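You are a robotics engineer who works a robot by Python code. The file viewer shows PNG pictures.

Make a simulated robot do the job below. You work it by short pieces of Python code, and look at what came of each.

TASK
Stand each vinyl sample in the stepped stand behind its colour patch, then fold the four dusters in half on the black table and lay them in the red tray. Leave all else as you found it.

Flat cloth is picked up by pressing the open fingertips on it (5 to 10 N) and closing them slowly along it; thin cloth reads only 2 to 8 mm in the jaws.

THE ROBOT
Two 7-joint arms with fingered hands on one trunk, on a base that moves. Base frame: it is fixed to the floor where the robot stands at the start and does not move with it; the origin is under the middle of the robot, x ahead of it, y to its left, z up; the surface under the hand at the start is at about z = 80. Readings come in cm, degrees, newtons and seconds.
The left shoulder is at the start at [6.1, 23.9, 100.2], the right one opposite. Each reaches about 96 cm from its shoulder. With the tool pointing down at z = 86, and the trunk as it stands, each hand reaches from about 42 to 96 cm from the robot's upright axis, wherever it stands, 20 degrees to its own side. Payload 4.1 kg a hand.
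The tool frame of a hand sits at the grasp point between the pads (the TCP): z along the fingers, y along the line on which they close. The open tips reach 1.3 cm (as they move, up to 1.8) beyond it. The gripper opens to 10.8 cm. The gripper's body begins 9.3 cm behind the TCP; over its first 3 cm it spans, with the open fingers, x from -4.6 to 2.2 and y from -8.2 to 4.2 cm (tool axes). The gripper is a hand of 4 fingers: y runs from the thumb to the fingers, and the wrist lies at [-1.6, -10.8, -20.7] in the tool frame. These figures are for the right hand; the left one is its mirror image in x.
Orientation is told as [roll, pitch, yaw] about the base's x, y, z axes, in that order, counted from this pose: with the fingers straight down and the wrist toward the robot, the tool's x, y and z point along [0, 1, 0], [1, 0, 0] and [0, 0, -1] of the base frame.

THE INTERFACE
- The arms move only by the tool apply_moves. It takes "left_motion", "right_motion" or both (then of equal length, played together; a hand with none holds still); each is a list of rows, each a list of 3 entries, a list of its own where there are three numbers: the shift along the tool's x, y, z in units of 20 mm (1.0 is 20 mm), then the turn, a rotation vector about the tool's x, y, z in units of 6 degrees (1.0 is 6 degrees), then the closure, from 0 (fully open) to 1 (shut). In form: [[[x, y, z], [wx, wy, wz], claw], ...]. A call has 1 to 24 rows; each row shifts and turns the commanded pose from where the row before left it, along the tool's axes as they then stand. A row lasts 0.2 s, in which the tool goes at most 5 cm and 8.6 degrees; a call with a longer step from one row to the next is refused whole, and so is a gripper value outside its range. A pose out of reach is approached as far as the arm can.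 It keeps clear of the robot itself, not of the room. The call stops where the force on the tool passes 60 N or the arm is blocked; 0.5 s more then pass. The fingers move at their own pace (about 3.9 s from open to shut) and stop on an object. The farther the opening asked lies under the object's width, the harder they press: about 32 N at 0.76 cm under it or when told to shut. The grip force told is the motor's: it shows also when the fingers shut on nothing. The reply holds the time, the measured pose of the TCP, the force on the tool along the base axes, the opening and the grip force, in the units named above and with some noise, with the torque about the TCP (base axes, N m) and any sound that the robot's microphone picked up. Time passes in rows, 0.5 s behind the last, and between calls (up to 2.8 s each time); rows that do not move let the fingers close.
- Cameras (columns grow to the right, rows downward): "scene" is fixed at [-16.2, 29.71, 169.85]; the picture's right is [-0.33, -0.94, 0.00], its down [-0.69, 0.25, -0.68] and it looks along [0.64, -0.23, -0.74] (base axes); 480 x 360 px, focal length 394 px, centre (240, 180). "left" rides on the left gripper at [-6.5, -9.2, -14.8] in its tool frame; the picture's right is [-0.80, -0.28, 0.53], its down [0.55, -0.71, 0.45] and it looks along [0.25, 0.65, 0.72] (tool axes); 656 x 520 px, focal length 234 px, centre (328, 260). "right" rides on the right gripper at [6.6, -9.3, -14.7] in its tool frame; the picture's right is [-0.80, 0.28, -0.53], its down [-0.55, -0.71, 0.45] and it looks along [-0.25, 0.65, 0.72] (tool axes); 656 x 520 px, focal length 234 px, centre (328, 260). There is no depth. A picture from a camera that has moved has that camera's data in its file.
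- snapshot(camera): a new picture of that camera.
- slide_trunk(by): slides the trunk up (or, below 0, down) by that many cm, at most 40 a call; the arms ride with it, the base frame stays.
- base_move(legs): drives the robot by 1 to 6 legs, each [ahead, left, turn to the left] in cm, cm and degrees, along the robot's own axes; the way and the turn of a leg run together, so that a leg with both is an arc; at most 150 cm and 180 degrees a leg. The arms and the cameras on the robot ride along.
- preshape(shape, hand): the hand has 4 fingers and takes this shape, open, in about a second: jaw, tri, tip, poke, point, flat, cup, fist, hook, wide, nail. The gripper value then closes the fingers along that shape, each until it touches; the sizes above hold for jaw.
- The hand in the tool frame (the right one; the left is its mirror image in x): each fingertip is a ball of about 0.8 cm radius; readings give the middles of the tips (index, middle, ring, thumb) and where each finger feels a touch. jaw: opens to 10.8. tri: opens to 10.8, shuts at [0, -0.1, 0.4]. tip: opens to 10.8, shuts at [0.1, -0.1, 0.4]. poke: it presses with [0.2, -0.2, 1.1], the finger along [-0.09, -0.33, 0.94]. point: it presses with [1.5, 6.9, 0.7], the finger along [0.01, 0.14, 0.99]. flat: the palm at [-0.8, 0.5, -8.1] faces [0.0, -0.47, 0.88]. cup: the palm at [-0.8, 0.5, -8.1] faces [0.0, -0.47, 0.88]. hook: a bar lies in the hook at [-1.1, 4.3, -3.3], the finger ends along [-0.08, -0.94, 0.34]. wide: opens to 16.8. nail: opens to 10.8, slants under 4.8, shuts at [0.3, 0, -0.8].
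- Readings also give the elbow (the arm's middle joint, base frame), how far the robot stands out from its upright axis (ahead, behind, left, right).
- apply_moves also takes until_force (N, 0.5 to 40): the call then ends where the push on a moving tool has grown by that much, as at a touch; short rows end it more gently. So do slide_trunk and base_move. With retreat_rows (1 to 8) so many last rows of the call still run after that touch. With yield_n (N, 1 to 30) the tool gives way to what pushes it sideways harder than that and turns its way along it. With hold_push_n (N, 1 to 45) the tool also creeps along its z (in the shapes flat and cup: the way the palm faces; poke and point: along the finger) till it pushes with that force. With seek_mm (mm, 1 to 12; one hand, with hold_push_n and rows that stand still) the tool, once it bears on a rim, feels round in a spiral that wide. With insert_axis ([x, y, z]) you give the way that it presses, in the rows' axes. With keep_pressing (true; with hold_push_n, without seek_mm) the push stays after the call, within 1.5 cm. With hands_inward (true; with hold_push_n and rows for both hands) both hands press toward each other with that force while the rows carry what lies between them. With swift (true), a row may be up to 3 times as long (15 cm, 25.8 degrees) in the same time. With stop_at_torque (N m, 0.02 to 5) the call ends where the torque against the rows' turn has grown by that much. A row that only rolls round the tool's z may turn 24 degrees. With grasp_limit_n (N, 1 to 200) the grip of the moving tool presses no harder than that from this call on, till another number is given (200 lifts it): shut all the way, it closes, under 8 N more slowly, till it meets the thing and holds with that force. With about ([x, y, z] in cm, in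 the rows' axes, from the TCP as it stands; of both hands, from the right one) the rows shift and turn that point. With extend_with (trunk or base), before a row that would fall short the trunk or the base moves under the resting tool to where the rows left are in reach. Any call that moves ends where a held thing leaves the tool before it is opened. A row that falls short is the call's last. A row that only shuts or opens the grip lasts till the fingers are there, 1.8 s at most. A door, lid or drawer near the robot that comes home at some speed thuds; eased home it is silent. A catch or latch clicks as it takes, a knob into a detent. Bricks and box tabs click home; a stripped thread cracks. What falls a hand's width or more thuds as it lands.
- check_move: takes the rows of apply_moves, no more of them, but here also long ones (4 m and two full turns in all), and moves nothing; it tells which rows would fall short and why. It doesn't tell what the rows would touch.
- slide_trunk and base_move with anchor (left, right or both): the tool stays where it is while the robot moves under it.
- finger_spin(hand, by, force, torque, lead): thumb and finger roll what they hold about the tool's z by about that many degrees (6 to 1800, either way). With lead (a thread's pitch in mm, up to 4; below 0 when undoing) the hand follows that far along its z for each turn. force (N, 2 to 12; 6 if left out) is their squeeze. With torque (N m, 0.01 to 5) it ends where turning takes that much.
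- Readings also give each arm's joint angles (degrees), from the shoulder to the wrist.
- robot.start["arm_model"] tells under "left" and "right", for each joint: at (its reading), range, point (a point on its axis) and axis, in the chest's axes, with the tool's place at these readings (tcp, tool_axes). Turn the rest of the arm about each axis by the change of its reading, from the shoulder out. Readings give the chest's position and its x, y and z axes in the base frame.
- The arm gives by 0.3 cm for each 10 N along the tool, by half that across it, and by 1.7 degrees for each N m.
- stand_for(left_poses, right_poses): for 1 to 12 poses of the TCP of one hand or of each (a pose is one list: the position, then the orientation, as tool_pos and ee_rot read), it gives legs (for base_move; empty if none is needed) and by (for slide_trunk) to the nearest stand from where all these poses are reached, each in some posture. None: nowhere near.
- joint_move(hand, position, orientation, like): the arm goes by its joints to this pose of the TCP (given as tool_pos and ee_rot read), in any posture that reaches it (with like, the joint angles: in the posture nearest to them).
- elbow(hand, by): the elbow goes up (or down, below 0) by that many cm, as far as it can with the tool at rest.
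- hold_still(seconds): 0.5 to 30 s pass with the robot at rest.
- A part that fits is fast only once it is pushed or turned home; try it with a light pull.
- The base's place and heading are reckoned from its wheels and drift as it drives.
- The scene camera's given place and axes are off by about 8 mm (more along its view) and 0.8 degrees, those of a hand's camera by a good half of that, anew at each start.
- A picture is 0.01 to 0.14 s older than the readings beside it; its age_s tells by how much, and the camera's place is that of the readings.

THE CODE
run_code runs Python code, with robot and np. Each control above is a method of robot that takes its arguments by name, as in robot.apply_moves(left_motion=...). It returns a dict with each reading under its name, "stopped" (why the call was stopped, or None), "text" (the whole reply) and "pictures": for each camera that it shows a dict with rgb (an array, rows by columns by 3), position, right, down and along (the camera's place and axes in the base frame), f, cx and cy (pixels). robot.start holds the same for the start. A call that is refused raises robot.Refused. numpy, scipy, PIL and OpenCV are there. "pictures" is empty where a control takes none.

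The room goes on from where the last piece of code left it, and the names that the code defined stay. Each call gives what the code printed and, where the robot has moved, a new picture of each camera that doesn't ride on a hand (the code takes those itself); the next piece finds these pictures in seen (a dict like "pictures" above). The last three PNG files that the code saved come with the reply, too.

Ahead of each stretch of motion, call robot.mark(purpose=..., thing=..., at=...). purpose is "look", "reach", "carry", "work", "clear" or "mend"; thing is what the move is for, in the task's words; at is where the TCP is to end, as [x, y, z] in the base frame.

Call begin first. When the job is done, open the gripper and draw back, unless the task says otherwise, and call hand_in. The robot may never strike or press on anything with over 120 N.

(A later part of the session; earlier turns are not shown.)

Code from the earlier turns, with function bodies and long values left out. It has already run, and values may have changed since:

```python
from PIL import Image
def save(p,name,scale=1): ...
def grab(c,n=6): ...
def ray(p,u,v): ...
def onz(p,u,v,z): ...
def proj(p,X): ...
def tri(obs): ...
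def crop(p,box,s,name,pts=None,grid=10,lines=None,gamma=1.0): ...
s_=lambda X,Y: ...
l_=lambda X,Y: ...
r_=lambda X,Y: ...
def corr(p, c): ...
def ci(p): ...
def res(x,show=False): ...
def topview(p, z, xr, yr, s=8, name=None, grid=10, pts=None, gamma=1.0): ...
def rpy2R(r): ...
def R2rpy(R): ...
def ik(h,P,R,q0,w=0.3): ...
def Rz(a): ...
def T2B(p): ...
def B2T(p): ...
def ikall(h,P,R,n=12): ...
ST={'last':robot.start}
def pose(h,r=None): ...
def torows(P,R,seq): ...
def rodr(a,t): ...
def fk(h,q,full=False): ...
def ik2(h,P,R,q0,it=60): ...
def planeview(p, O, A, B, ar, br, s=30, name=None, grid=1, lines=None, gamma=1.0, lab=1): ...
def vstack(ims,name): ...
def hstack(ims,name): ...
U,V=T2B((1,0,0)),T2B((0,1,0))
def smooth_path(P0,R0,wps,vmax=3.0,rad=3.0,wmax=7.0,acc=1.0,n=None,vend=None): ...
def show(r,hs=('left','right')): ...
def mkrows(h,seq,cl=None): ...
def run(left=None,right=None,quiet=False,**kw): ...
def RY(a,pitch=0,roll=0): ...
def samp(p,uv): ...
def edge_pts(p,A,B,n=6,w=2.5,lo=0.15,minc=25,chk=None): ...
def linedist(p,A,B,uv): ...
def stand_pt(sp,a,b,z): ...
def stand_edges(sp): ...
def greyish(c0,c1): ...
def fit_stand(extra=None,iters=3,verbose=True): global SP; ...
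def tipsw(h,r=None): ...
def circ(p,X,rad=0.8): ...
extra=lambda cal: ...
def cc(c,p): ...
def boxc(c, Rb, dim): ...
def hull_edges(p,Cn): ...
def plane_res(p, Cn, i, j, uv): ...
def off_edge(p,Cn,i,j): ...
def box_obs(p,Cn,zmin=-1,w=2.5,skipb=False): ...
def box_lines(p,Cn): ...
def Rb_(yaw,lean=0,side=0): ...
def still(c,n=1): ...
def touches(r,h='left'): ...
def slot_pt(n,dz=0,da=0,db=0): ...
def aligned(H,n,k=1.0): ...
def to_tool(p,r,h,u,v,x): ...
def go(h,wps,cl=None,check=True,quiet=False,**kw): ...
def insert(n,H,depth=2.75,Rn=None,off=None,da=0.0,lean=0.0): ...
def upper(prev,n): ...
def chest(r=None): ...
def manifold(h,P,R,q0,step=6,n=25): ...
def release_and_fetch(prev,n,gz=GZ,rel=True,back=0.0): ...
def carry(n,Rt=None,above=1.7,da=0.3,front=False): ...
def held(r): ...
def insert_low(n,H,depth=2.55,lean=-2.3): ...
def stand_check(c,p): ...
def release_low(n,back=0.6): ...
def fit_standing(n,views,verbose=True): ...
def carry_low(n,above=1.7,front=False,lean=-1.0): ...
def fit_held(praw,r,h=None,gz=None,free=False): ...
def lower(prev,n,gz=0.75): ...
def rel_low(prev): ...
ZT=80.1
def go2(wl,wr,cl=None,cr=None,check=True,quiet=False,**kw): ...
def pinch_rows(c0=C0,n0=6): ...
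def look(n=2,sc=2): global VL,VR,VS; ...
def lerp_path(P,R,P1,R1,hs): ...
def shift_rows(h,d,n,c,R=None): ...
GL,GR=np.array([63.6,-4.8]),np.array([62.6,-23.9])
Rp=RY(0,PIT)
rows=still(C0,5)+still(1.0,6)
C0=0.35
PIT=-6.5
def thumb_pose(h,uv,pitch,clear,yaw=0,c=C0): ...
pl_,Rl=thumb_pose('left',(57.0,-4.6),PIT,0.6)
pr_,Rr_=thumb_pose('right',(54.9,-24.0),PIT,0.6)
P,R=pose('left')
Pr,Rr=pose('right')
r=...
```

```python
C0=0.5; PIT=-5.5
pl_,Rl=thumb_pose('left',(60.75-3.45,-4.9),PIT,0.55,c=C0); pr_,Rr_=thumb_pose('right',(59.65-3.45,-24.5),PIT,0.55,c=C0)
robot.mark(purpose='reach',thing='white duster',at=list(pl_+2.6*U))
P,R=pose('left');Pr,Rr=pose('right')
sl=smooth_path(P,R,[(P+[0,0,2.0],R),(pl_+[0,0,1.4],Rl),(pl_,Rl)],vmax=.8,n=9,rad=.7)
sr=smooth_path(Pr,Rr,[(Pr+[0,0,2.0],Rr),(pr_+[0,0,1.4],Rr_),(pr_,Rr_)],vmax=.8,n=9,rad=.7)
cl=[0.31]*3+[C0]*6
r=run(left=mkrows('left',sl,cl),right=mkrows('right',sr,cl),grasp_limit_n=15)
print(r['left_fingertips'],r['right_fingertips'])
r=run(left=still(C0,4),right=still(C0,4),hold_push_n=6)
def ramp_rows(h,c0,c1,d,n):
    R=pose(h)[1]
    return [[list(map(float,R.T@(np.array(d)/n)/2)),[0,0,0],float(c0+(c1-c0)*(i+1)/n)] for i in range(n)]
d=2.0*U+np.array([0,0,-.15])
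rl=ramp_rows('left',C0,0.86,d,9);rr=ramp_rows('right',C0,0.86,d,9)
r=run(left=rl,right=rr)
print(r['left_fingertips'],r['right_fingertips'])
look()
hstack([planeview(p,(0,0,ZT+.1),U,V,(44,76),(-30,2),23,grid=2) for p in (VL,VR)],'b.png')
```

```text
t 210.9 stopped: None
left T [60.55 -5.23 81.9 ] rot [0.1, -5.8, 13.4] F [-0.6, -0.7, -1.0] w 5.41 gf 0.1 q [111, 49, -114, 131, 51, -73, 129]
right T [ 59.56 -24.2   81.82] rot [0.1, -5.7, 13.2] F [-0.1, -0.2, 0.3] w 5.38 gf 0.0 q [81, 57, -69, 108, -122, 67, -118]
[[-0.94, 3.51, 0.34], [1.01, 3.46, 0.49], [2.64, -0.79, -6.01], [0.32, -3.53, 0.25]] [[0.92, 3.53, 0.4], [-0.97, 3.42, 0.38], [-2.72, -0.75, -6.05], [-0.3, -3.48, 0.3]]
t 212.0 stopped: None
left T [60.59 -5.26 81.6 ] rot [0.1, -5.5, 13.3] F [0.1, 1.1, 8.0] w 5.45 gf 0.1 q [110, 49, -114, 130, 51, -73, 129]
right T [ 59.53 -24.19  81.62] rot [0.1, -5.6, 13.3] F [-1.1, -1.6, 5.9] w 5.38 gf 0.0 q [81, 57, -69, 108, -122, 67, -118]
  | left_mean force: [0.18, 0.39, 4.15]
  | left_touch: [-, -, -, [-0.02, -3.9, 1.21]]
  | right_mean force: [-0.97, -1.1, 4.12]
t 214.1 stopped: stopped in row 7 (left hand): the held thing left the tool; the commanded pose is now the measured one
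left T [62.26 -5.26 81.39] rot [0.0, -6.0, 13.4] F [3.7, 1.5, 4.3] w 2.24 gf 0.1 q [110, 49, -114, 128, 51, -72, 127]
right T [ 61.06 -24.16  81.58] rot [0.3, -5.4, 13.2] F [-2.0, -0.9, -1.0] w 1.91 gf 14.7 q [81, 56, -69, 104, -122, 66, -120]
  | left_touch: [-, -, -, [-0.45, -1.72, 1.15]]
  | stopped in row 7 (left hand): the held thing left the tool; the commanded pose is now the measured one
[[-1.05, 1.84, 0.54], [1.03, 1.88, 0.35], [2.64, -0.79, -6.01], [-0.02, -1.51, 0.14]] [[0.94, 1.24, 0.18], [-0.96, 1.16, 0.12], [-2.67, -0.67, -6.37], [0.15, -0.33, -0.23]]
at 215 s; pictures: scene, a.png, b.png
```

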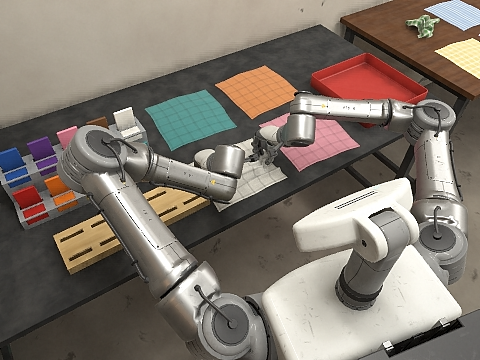

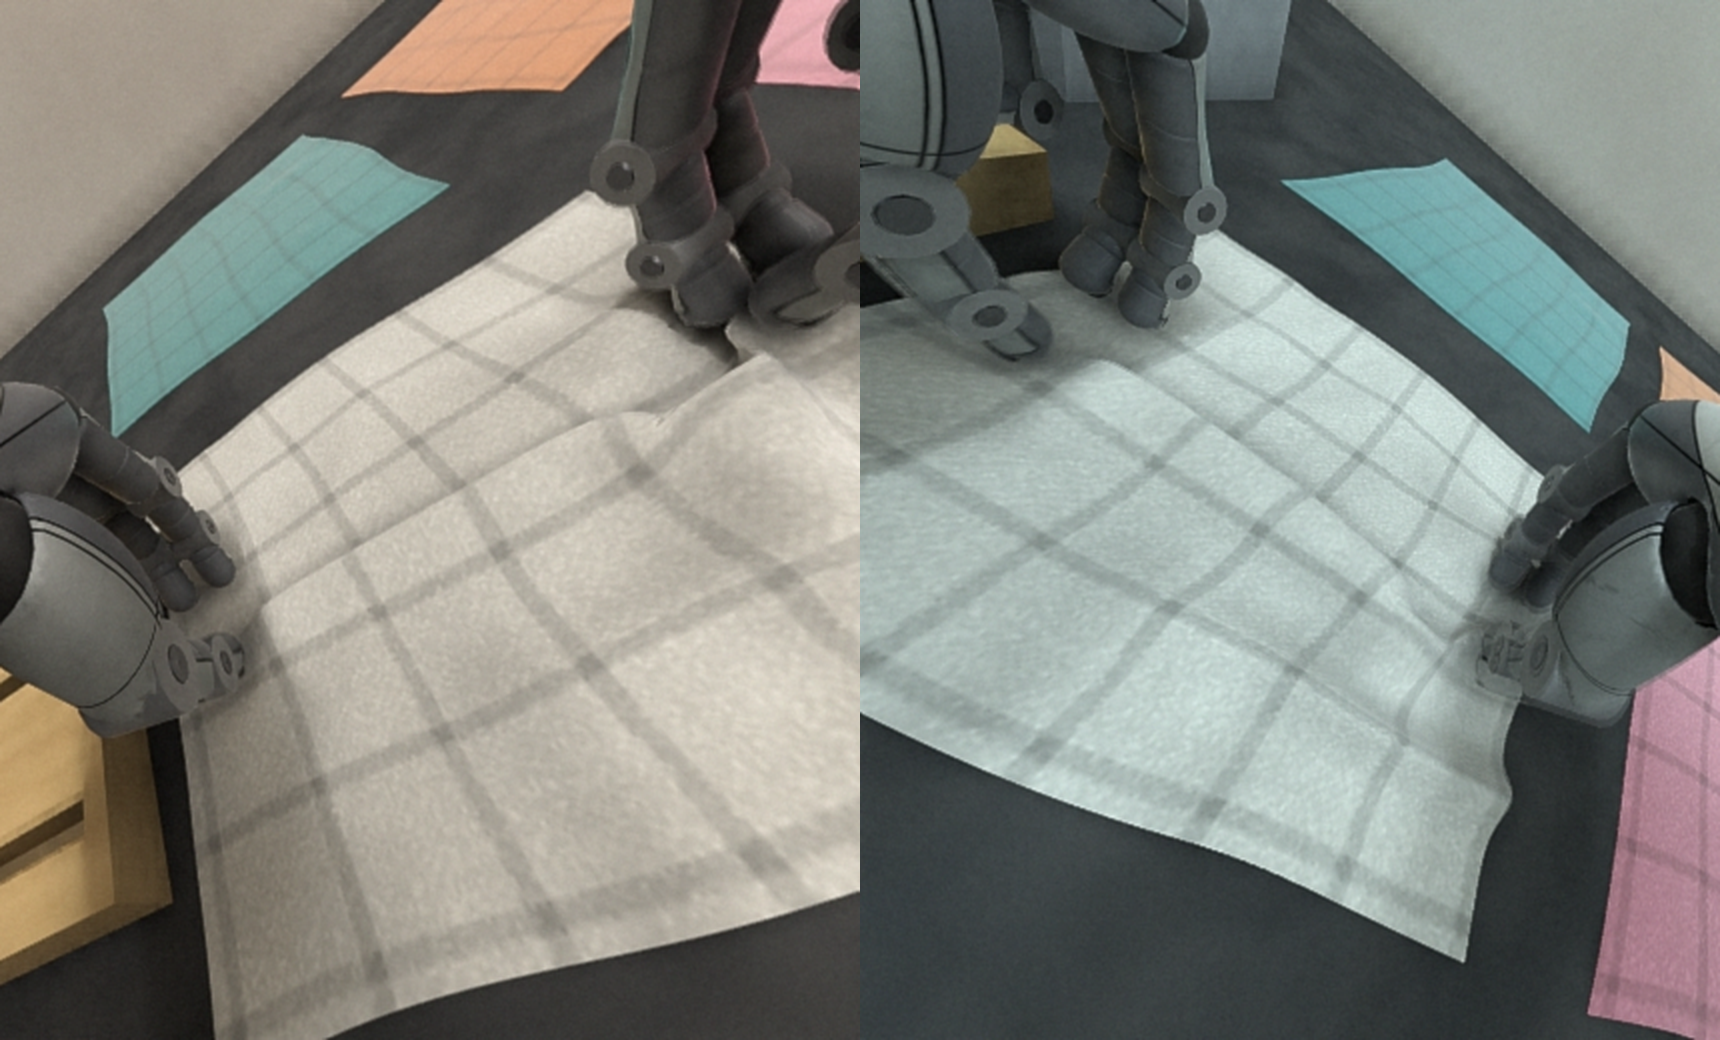

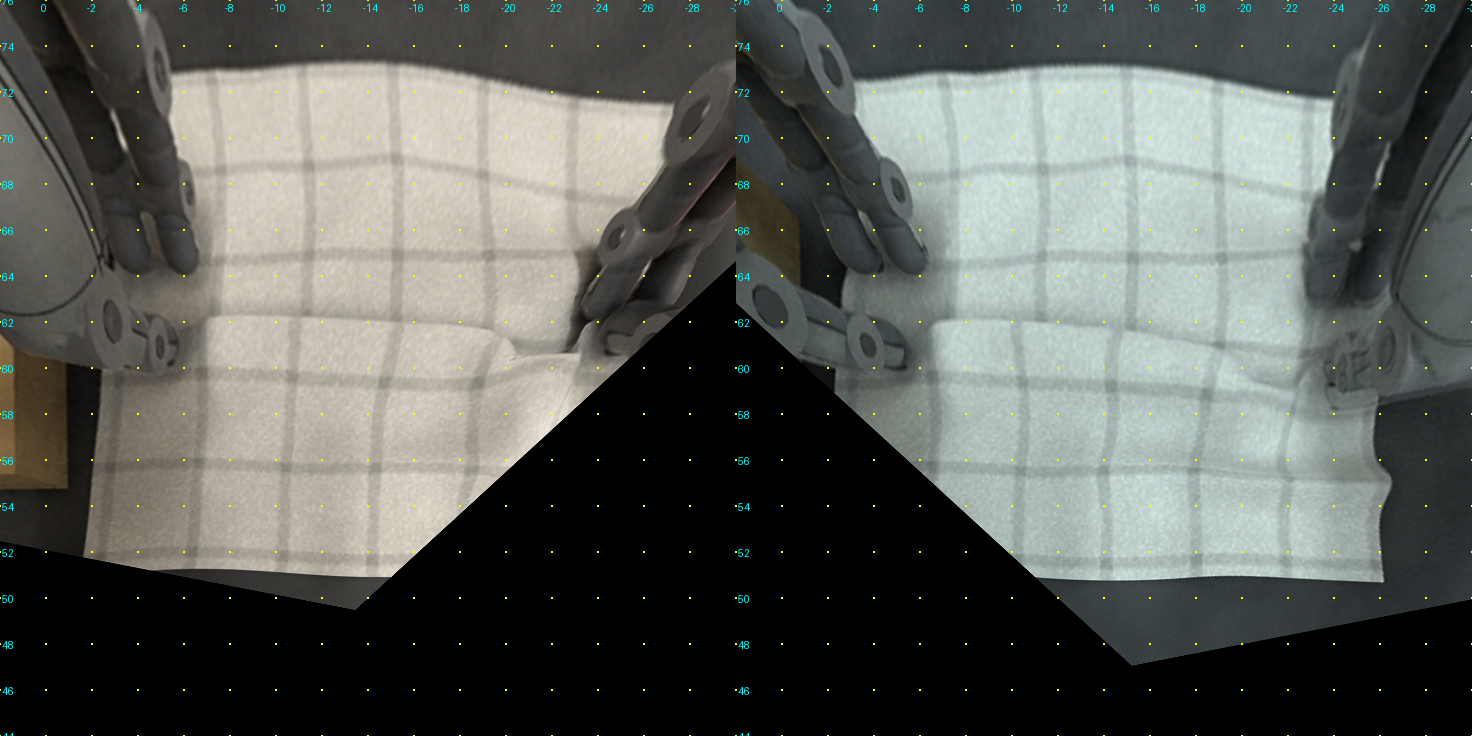

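```python
def zoom2(n=1,name='b.png'):
    Lx=grab('left',n);Rx=grab('right',n)
    f=lambda p,b:Image.fromarray((255*(np.clip(p['rgb'],0,255)/255)**.75).astype(np.uint8)).crop(b).resize((640,640),Image.BICUBIC)
    a=[f(Rx,(0,70,160,230)),f(Lx,(496,70,656,230)),f(Lx,(270,240,430,400)),f(Rx,(226,240,386,400))]
    o=Image.new('RGB',(1280,1280))
    for i,x in enumerate(a): o.paste(x,(640*(i%2),640*(i//2)))
    o.save(name); return Lx,Rx
_=zoom2(1)
```

```text
at 215 s; pictures: b.png
```

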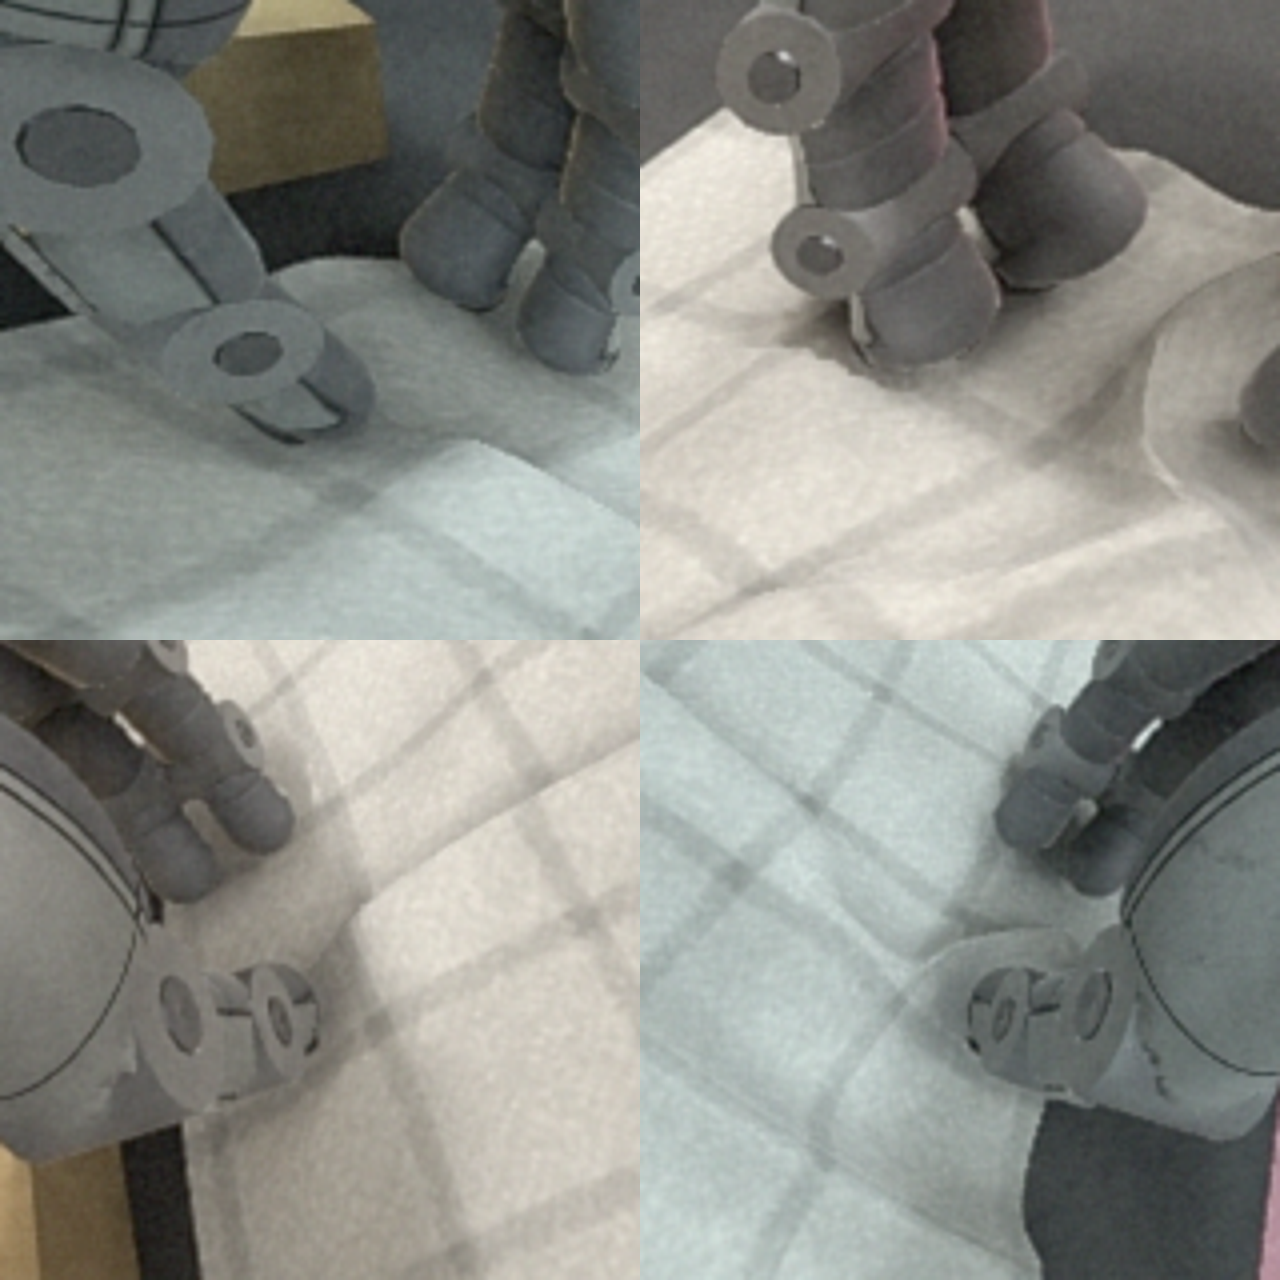

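```python
robot.mark(purpose='work',thing='white duster',at=list(pose('left')[0]+4.6*U))
def drag_rows(h,c0,c1,d,n):
    R=pose(h)[1]; w=np.sin(np.linspace(0,np.pi,n+2)[1:-1])**0.5; w/=w.sum(); cs=np.cumsum(w)
    return [[list(map(float,R.T@(np.array(d)*x)/2)),[0,0,0],float(c0+(c1-c0)*min(1,k*1.3))] for x,k in zip(w,cs)]
r=run(left=drag_rows('left',0.76,0.55,4.7*U,10),right=drag_rows('right',0.76,0.55,5.0*U,10),hold_push_n=5)
print(r['left_fingertips'],r['right_fingertips'])
look(1)
hstack([planeview(p,(0,0,ZT+.1),U,V,(46,78),(-30,2),23,grid=2) for p in (VL,VR)],'b.png')
```

```text
t 217.5 stopped: None
left T [66.81 -5.22 81.61] rot [0.1, -5.7, 13.4] F [0.2, -0.5, 1.3] w 4.55 gf 0.0 q [108, 49, -114, 120, 52, -68, 120]
right T [ 65.9  -24.15  81.59] rot [0.2, -4.9, 13.2] F [-3.6, -1.4, 2.5] w 4.85 gf 0.1 q [82, 51, -69, 93, -119, 64, -127]
  | left_touch: [-, -, -, [-0.09, -3.42, 1.35]]
[[-0.93, 3.1, 0.41], [0.87, 3.21, 0.41], [2.64, -0.79, -6.01], [0.31, -3.1, 0.32]] [[0.89, 3.13, 0.4], [-0.92, 3.17, 0.42], [-2.74, -0.66, -6.03], [-0.25, -3.17, 0.24]]
at 218 s; pictures: scene, a.png, b.png
```

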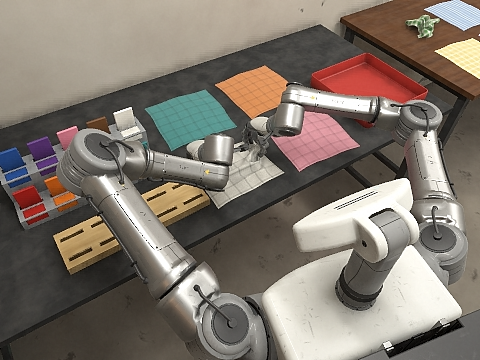

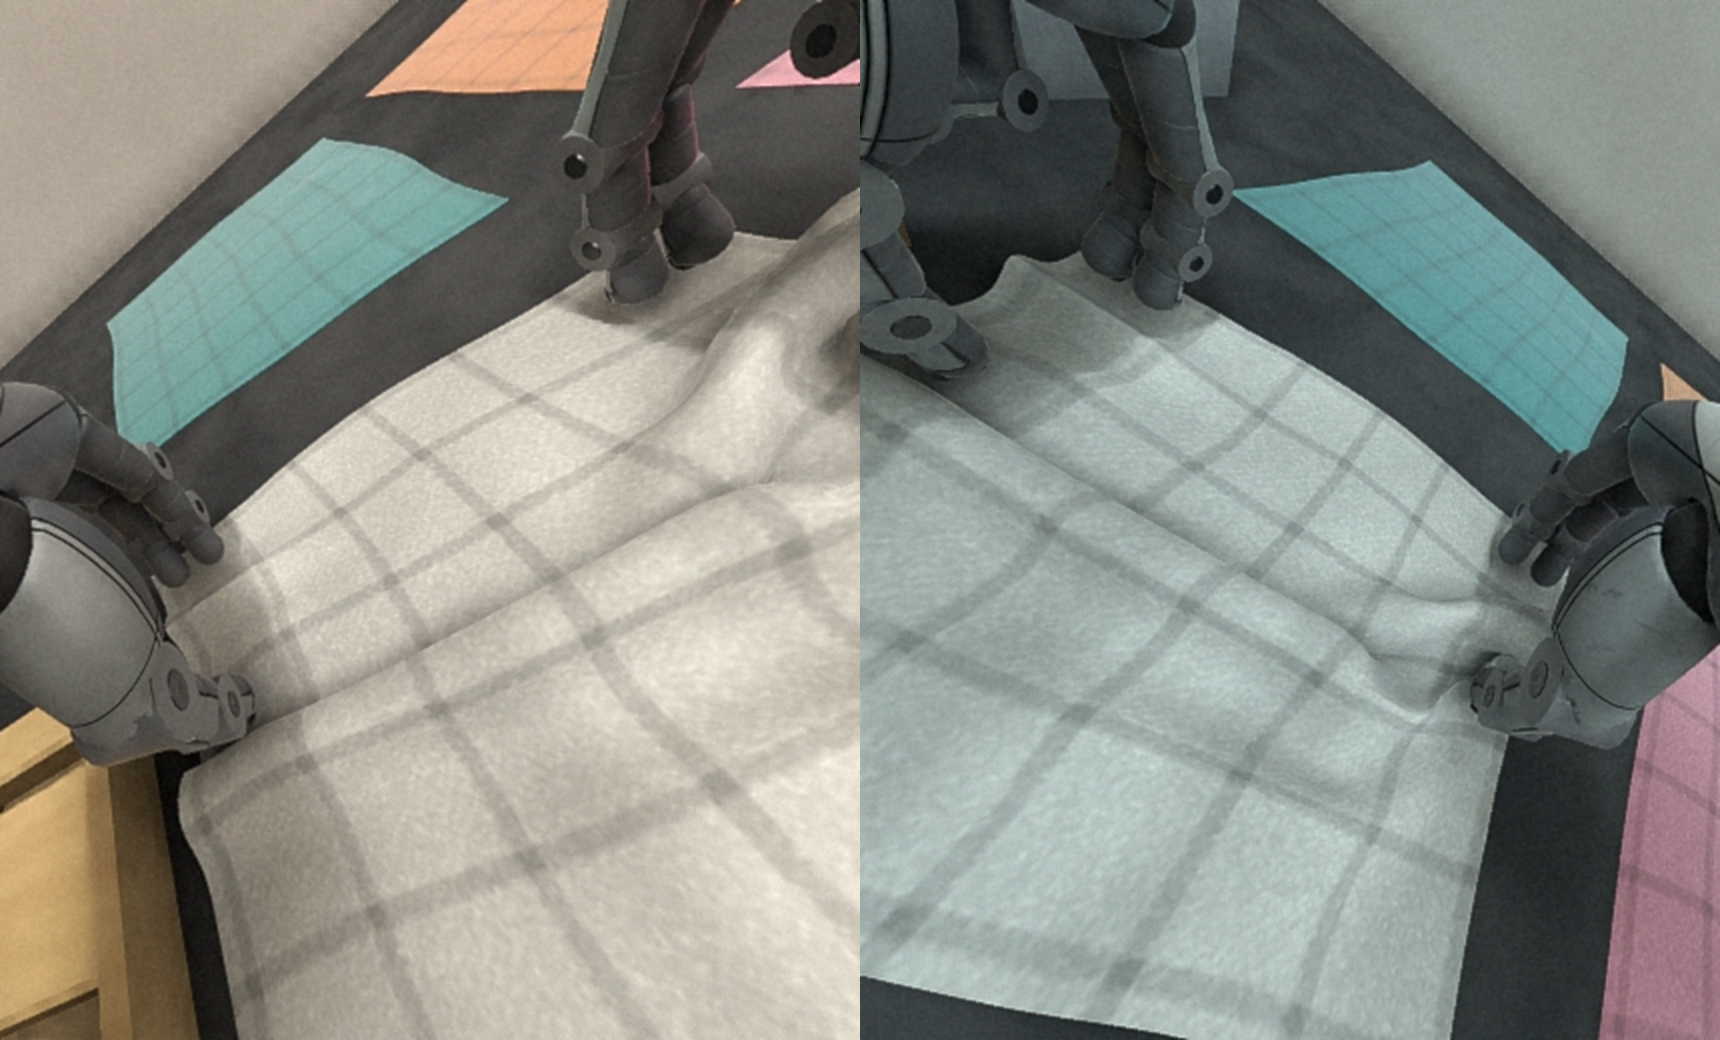

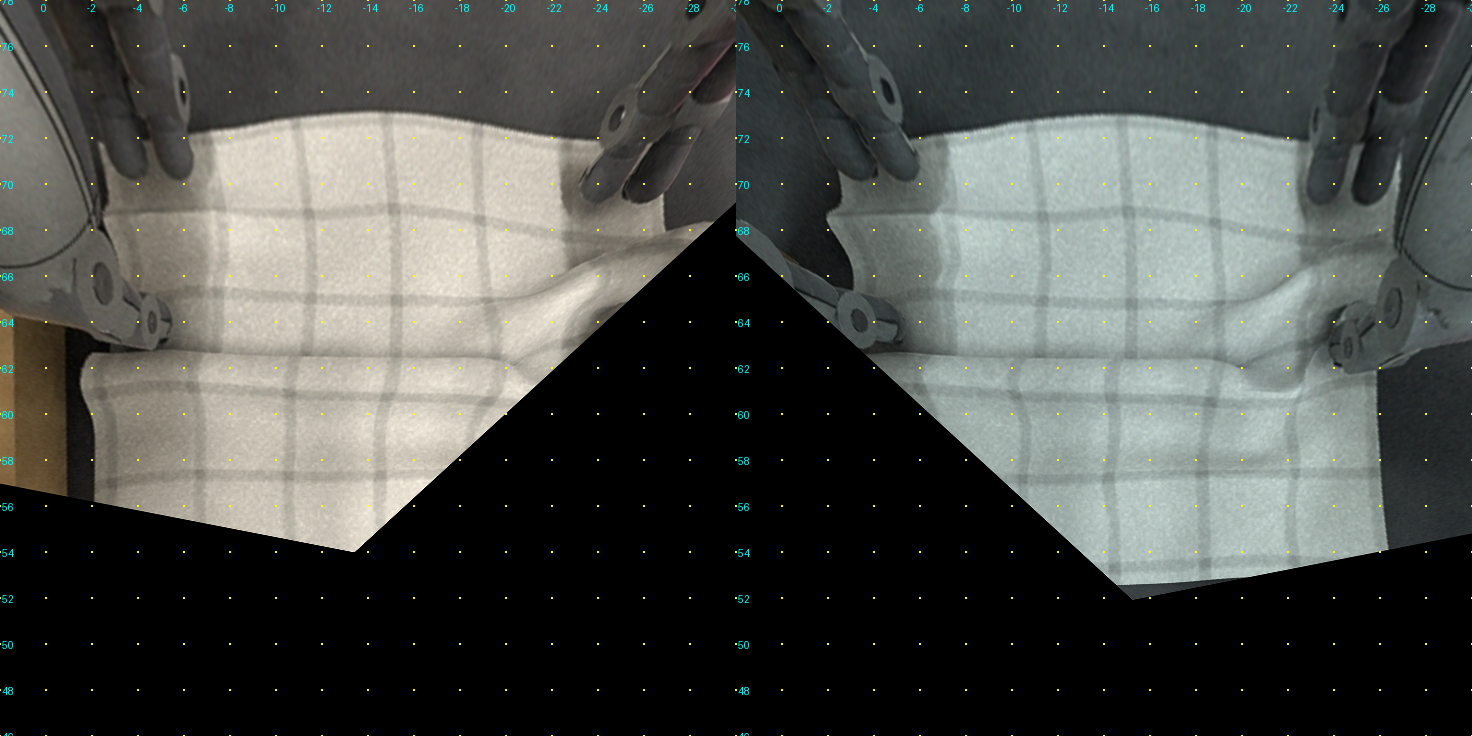

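```python
C0=0.3; PIT=10
def finger_pose(h,uv,pitch,clear,yaw=0,c=C0):
    R=RY(yaw,pitch); t=np.array([0,(6.15-5.35*c),0.42])
    return T2B([uv[0],uv[1],80.0+0.8+clear])-R@t,R
pl_,Rl=finger_pose('left',(70.0,-5.2),PIT,0.55); pr_,Rr_=finger_pose('right',(69.6,-24.3),PIT,0.55)
robot.mark(purpose='mend',thing='white duster',at=list(pl_+5.7*U))
P,R=pose('left');Pr,Rr=pose('right')
sl=smooth_path(P,R,[(P+[0,0,2.2],RY(0,0)),(pl_+[0,0,1.2],Rl),(pl_,Rl)],vmax=.8,n=9,rad=.7)
sr=smooth_path(Pr,Rr,[(Pr+[0,0,2.2],RY(0,0)),(pr_+[0,0,1.2],Rr_),(pr_,Rr_)],vmax=.8,n=9,rad=.7)
cl=[0.55]*2+[C0]*7
rl,rr=mkrows('left',sl,cl),mkrows('right',sr,cl)
print(robot.check_move(left_motion=rl+shift_rows('left',5.7*U,3,C0,Rl),right_motion=rr+shift_rows('right',6.3*U,3,C0,Rr_))['text'].split('\n')[0])
r=run(left=rl,right=rr)
r=run(left=still(C0,3)+shift_rows('left',5.7*U,9,C0),right=still(C0,3)+shift_rows('right',6.3*U,9,C0),hold_push_n=5)
print(r['left_fingertips'],r['right_fingertips'])
look(1)
hstack([planeview(p,(0,0,ZT+.1),U,V,(50,82),(-30,2),23,grid=2) for p in (VL,VR)],'b.png')
```

```text
every row is in reach
t 220.0 stopped: None
left T [65.57 -5.19 82.46] rot [0.1, 9.9, 13.3] F [-0.3, 0.7, -0.6] w 7.52 gf 0.1 q [110, 50, -110, 114, 76, -62, 104]
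right T [ 65.37 -24.3   82.31] rot [0.1, 9.3, 13.3] F [0.6, -0.8, -0.9] w 7.36 gf 0.1 q [85, 47, -70, 81, -104, 72, -139]
t 222.9 stopped: None
left T [71.04 -5.22 82.04] rot [0.0, 9.3, 13.3] F [-4.1, -1.8, 6.2] w 7.82 gf 0.1 q [107, 47, -109, 103, 77, -60, 96]
right T [ 71.32 -24.23  81.96] rot [0.1, 8.6, 13.3] F [-7.2, -2.0, 8.8] w 7.49 gf 0.0 q [85, 40, -69, 65, -104, 69, -148]
[[-1.03, 4.91, 0.35], [0.98, 4.71, 0.4], [2.64, -0.79, -6.01], [0.53, -4.65, 0.35]] [[0.98, 4.99, 0.45], [-0.88, 4.48, 0.43], [-2.74, -0.66, -6.03], [-0.52, -4.6, 0.31]]
at 223 s; pictures: scene, a.png, b.png
```

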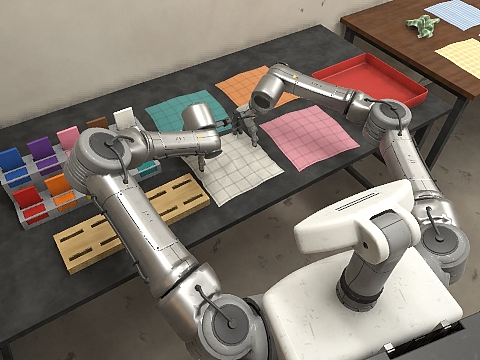

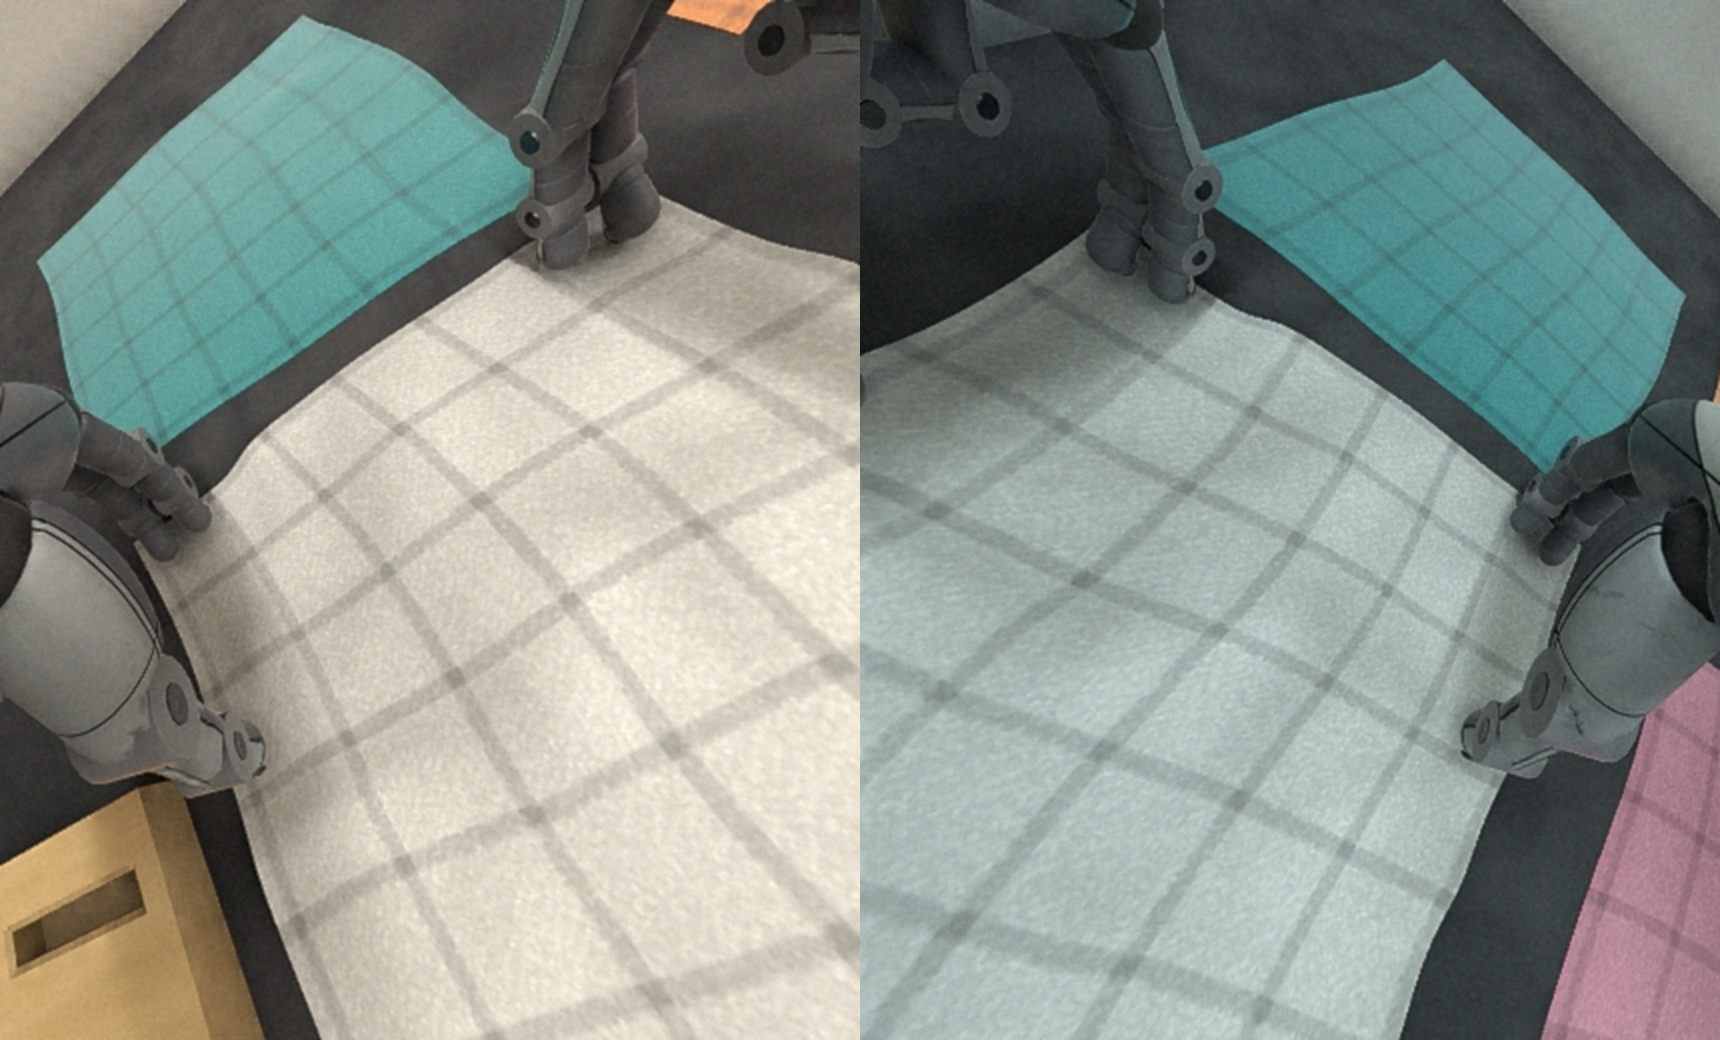

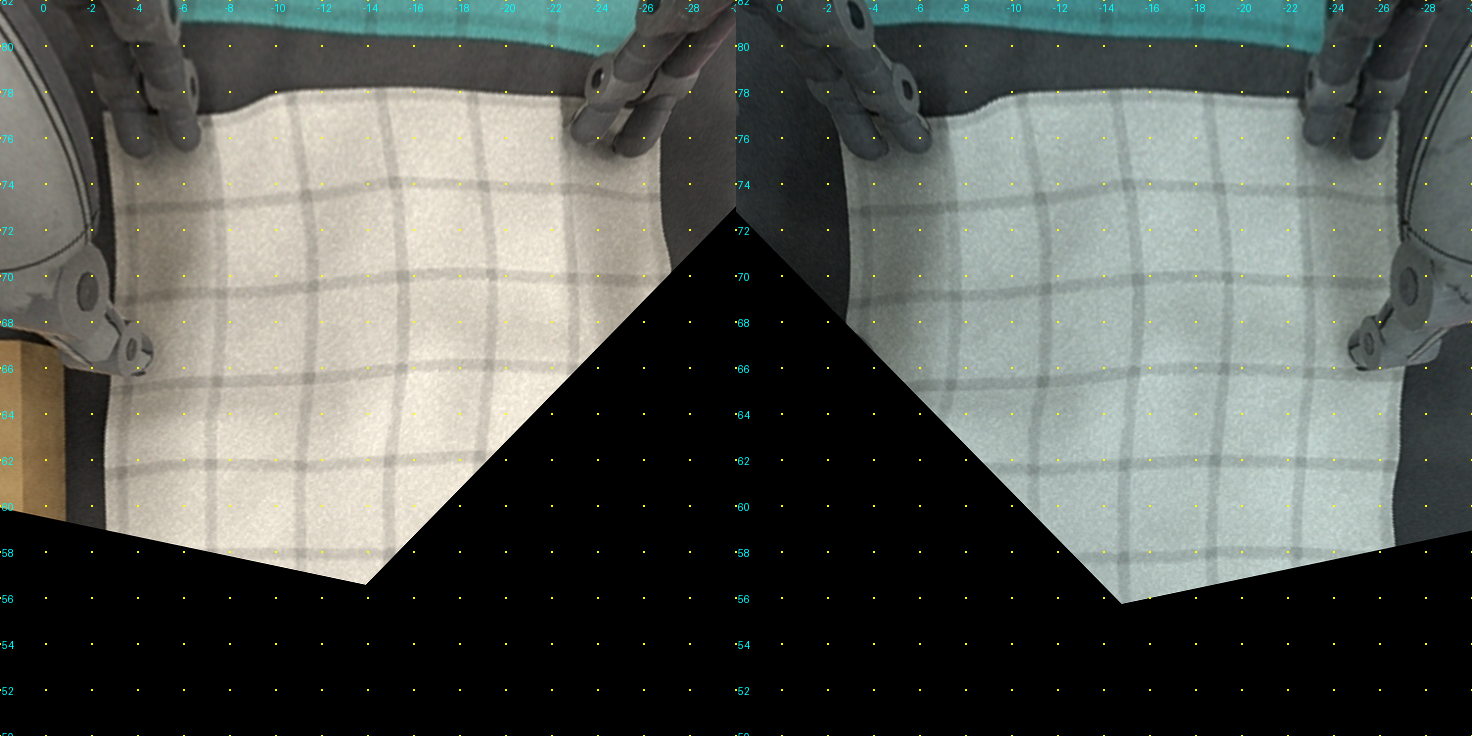

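```python
C0=0.15; PIT=0.5
GL,GR=np.array([64.9,-5.3]),np.array([65.45,-24.3])
robot.mark(purpose='reach',thing='white duster',at=list(T2B([*GL,81.25])))
Rp=RY(0,PIT)
P,R=pose('left');Pr,Rr=pose('right')
sl=smooth_path(P,R,[(P+[0,0,1.9],R),(T2B([*GL,83.4]),Rp),(T2B([*GL,82.1]),Rp)],vmax=1.5,n=10,rad=1)
sr=smooth_path(Pr,Rr,[(Pr+[0,0,1.9],Rr),(T2B([*GR,83.4]),Rp),(T2B([*GR,82.1]),Rp)],vmax=1.5,n=10,rad=1)
cl=[0.27]*2+[C0]*8
r=run(left=mkrows('left',sl,cl),right=mkrows('right',sr,cl),grasp_limit_n=10)
print(r['left_fingertips'],r['right_fingertips'])
r=run(left=still(C0,5),right=still(C0,5),hold_push_n=7)
print(r['left_fingertips'],r['right_fingertips'],r['left_wrist_torque'],r['right_wrist_torque'])
```

```text
t 225.4 stopped: None
left T [64.94 -5.27 81.75] rot [0.0, 1.1, 13.2] F [0.1, -0.2, 0.0] w 9.34 gf 0.0 q [109, 50, -111, 120, 61, -66, 116]
right T [ 65.61 -24.33  81.68] rot [0.0, 1.5, 13.2] F [0.0, -1.2, -1.3] w 9.17 gf 0.1 q [84, 50, -70, 88, -112, 66, -132]
[[-1.0, 5.27, 0.4], [0.87, 5.43, 0.49], [2.64, -0.79, -6.01], [0.64, -5.31, 0.31]] [[0.87, 5.23, 0.43], [-0.9, 5.38, 0.39], [-2.74, -0.66, -6.03], [-0.62, -5.32, 0.22]]
t 226.9 stopped: None
left T [64.93 -5.3  81.29] rot [0.0, 0.4, 13.1] F [0.1, -0.1, 4.7] w 9.21 gf 0.0 q [108, 50, -111, 120, 59, -66, 116]
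right T [ 65.62 -24.33  81.33] rot [-0.2, 0.3, 13.2] F [-1.4, -2.4, 8.2] w 9.14 gf 0.0 q [83, 50, -70, 89, -114, 66, -131]
  | left_mean force: [-0.46, -0.38, 3.9]
  | right_mean force: [-0.43, -1.08, 5.1]
[[-1.0, 5.27, 0.4], [0.89, 5.4, 0.28], [2.64, -0.79, -6.01], [0.64, -5.31, 0.31]] [[0.87, 5.23, 0.43], [-1.04, 5.26, 0.49], [-2.74, -0.66, -6.03], [-0.62, -5.32, 0.22]] [0.06, -0.3, 0.27] [0.29, -0.84, 0.01]
at 227 s; pictures: scene
```

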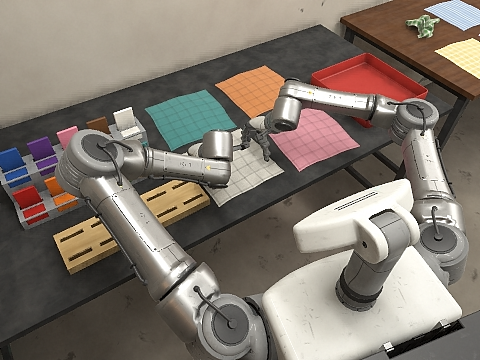

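```python
def pitch_row(h,deg,c):
    R=pose(h)[1]; return [[[0,0,0],list(map(float,R.T@V*deg/6)),float(c)]]
r=run(left=pitch_row('left',-0.9,C0)+still(C0,2),right=pitch_row('right',-1.4,C0)+still(C0,2),hold_push_n=7)
print(r['left_wrist_torque'],r['right_wrist_torque'])
row=[[[0,0,0.01],[0,0,0],1.0]]
r=run(left=row,right=row,hold_push_n=7,keep_pressing=True)
print(r['left_fingertips'],r['right_fingertips'])
for k in range(3):
    r=robot.hold_still(seconds=1.0);ST['last']=r;show(r);print(r['left_fingertips'],r['right_fingertips'])
    if max(r['left_grip_width'],r['right_grip_width'])<1.0: break
look(1)
hstack([planeview(p,(0,0,ZT+.1),U,V,(50,82),(-30,2),23,grid=2) for p in (VL,VR)],'b.png')
```

```text
t 227.8 stopped: None
left T [64.98 -5.31 81.29] rot [0.1, -0.3, 13.1] F [0.5, 0.7, 5.8] w 9.24 gf 0.1 q [108, 50, -112, 121, 58, -67, 117]
right T [ 65.64 -24.38  81.24] rot [-0.2, -1.0, 13.0] F [-0.3, -0.7, 8.9] w 9.17 gf 0.0 q [83, 50, -70, 90, -115, 65, -130]
  | left_mean force: [0.34, 0.76, 5.83]
  | right_mean force: [0.21, -0.56, 6.13]
[0.02, -0.27, 0.1] [0.01, -0.33, -0.04]
t 231.7 stopped: stopped in row 1 (left hand): the held thing left the tool; the commanded pose is now the measured one
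left T [65.13 -5.29 81.34] rot [0.0, -0.5, 13.2] F [0.6, 0.1, 1.5] w 4.52 gf 0.2 q [108, 50, -111, 121, 58, -67, 117]
right T [ 65.57 -24.38  81.33] rot [-0.1, -0.5, 13.0] F [0.7, -0.4, 0.2] w 6.47 gf 0.1 q [83, 50, -70, 90, -114, 65, -130]
  | stopped in row 1 (left hand): the held thing left the tool; the commanded pose is now the measured one
[[-0.81, 3.26, 0.44], [0.94, 4.19, 0.4], [2.64, -0.79, -6.01], [0.08, -2.18, 0.31]] [[0.93, 3.35, 0.54], [-0.85, 5.21, 0.45], [-2.74, -0.66, -6.03], [-0.47, -3.73, 0.34]]
t 232.7 stopped: None
left T [65.06 -5.28 81.4 ] rot [0.0, -0.2, 13.2] F [-1.4, 0.4, 2.3] w 3.93 gf 0.0 q [108, 50, -111, 121, 59, -67, 117]
right T [ 65.54 -24.37  81.34] rot [-0.1, -0.4, 13.0] F [0.3, -0.8, 0.6] w 6.17 gf 0.1 q [83, 50, -70, 90, -114, 65, -130]
  | left_mean force: [-0.76, 0.44, 1.98]
  | left_touch: [-, -, -, [-0.3, -2.29, 1.53]]
  | right_mean force: [0.49, -0.57, 0.3]
[[-0.92, 3.42, 0.47], [0.94, 4.32, 0.46], [2.64, -0.79, -6.01], [0.05, -1.87, 0.4]] [[0.93, 3.35, 0.54], [-0.85, 5.21, 0.45], [-2.74, -0.66, -6.03], [-0.3, -3.29, 0.31]]
t 233.7 stopped: None
left T [65.07 -5.28 81.43] rot [0.0, -0.2, 13.2] F [-2.4, 0.5, 4.0] w 3.33 gf 0.0 q [108, 50, -111, 121, 59, -67, 117]
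right T [ 65.56 -24.37  81.25] rot [-0.1, -0.5, 13.0] F [2.2, 0.4, -0.4] w 4.62 gf 9.6 q [83, 50, -70, 90, -114, 65, -130]
  | left_mean force: [-1.54, 0.44, 2.61]
  | left_touch: [-, -, -, [-0.4, -1.69, 1.41]]
  | right_mean force: [1.15, -0.22, 0.49]
[[-0.92, 3.42, 0.47], [0.94, 4.32, 0.46], [2.64, -0.79, -6.01], [0.0, -1.37, 0.42]] [[0.97, 2.21, 0.37], [-0.89, 4.32, 0.37], [-2.75, -0.73, -6.41], [0.01, -1.79, 0.11]]
t 234.8 stopped: None
left T [65.16 -5.27 81.28] rot [0.0, -0.3, 13.2] F [0.7, 1.0, 0.3] w 2.67 gf 9.6 q [108, 50, -111, 121, 58, -67, 117]
right T [ 65.6  -24.37  81.21] rot [-0.1, -0.4, 13.0] F [1.9, 0.4, 0.2] w 2.48 gf 9.8 q [83, 50, -70, 90, -114, 65, -130]
  | left_mean force: [-0.93, 0.57, 2.52]
  | right_mean force: [2.07, 0.28, -0.37]
[[-0.85, 2.92, 0.37], [0.87, 3.93, 0.42], [2.71, -0.68, -6.19], [-0.28, 0.22, 0.14]] [[0.88, 0.98, 0.19], [-0.85, 3.07, 0.29], [-2.66, -0.45, -7.1], [0.2, -0.58, -0.03]]
at 235 s; pictures: scene, a.png, b.png
```

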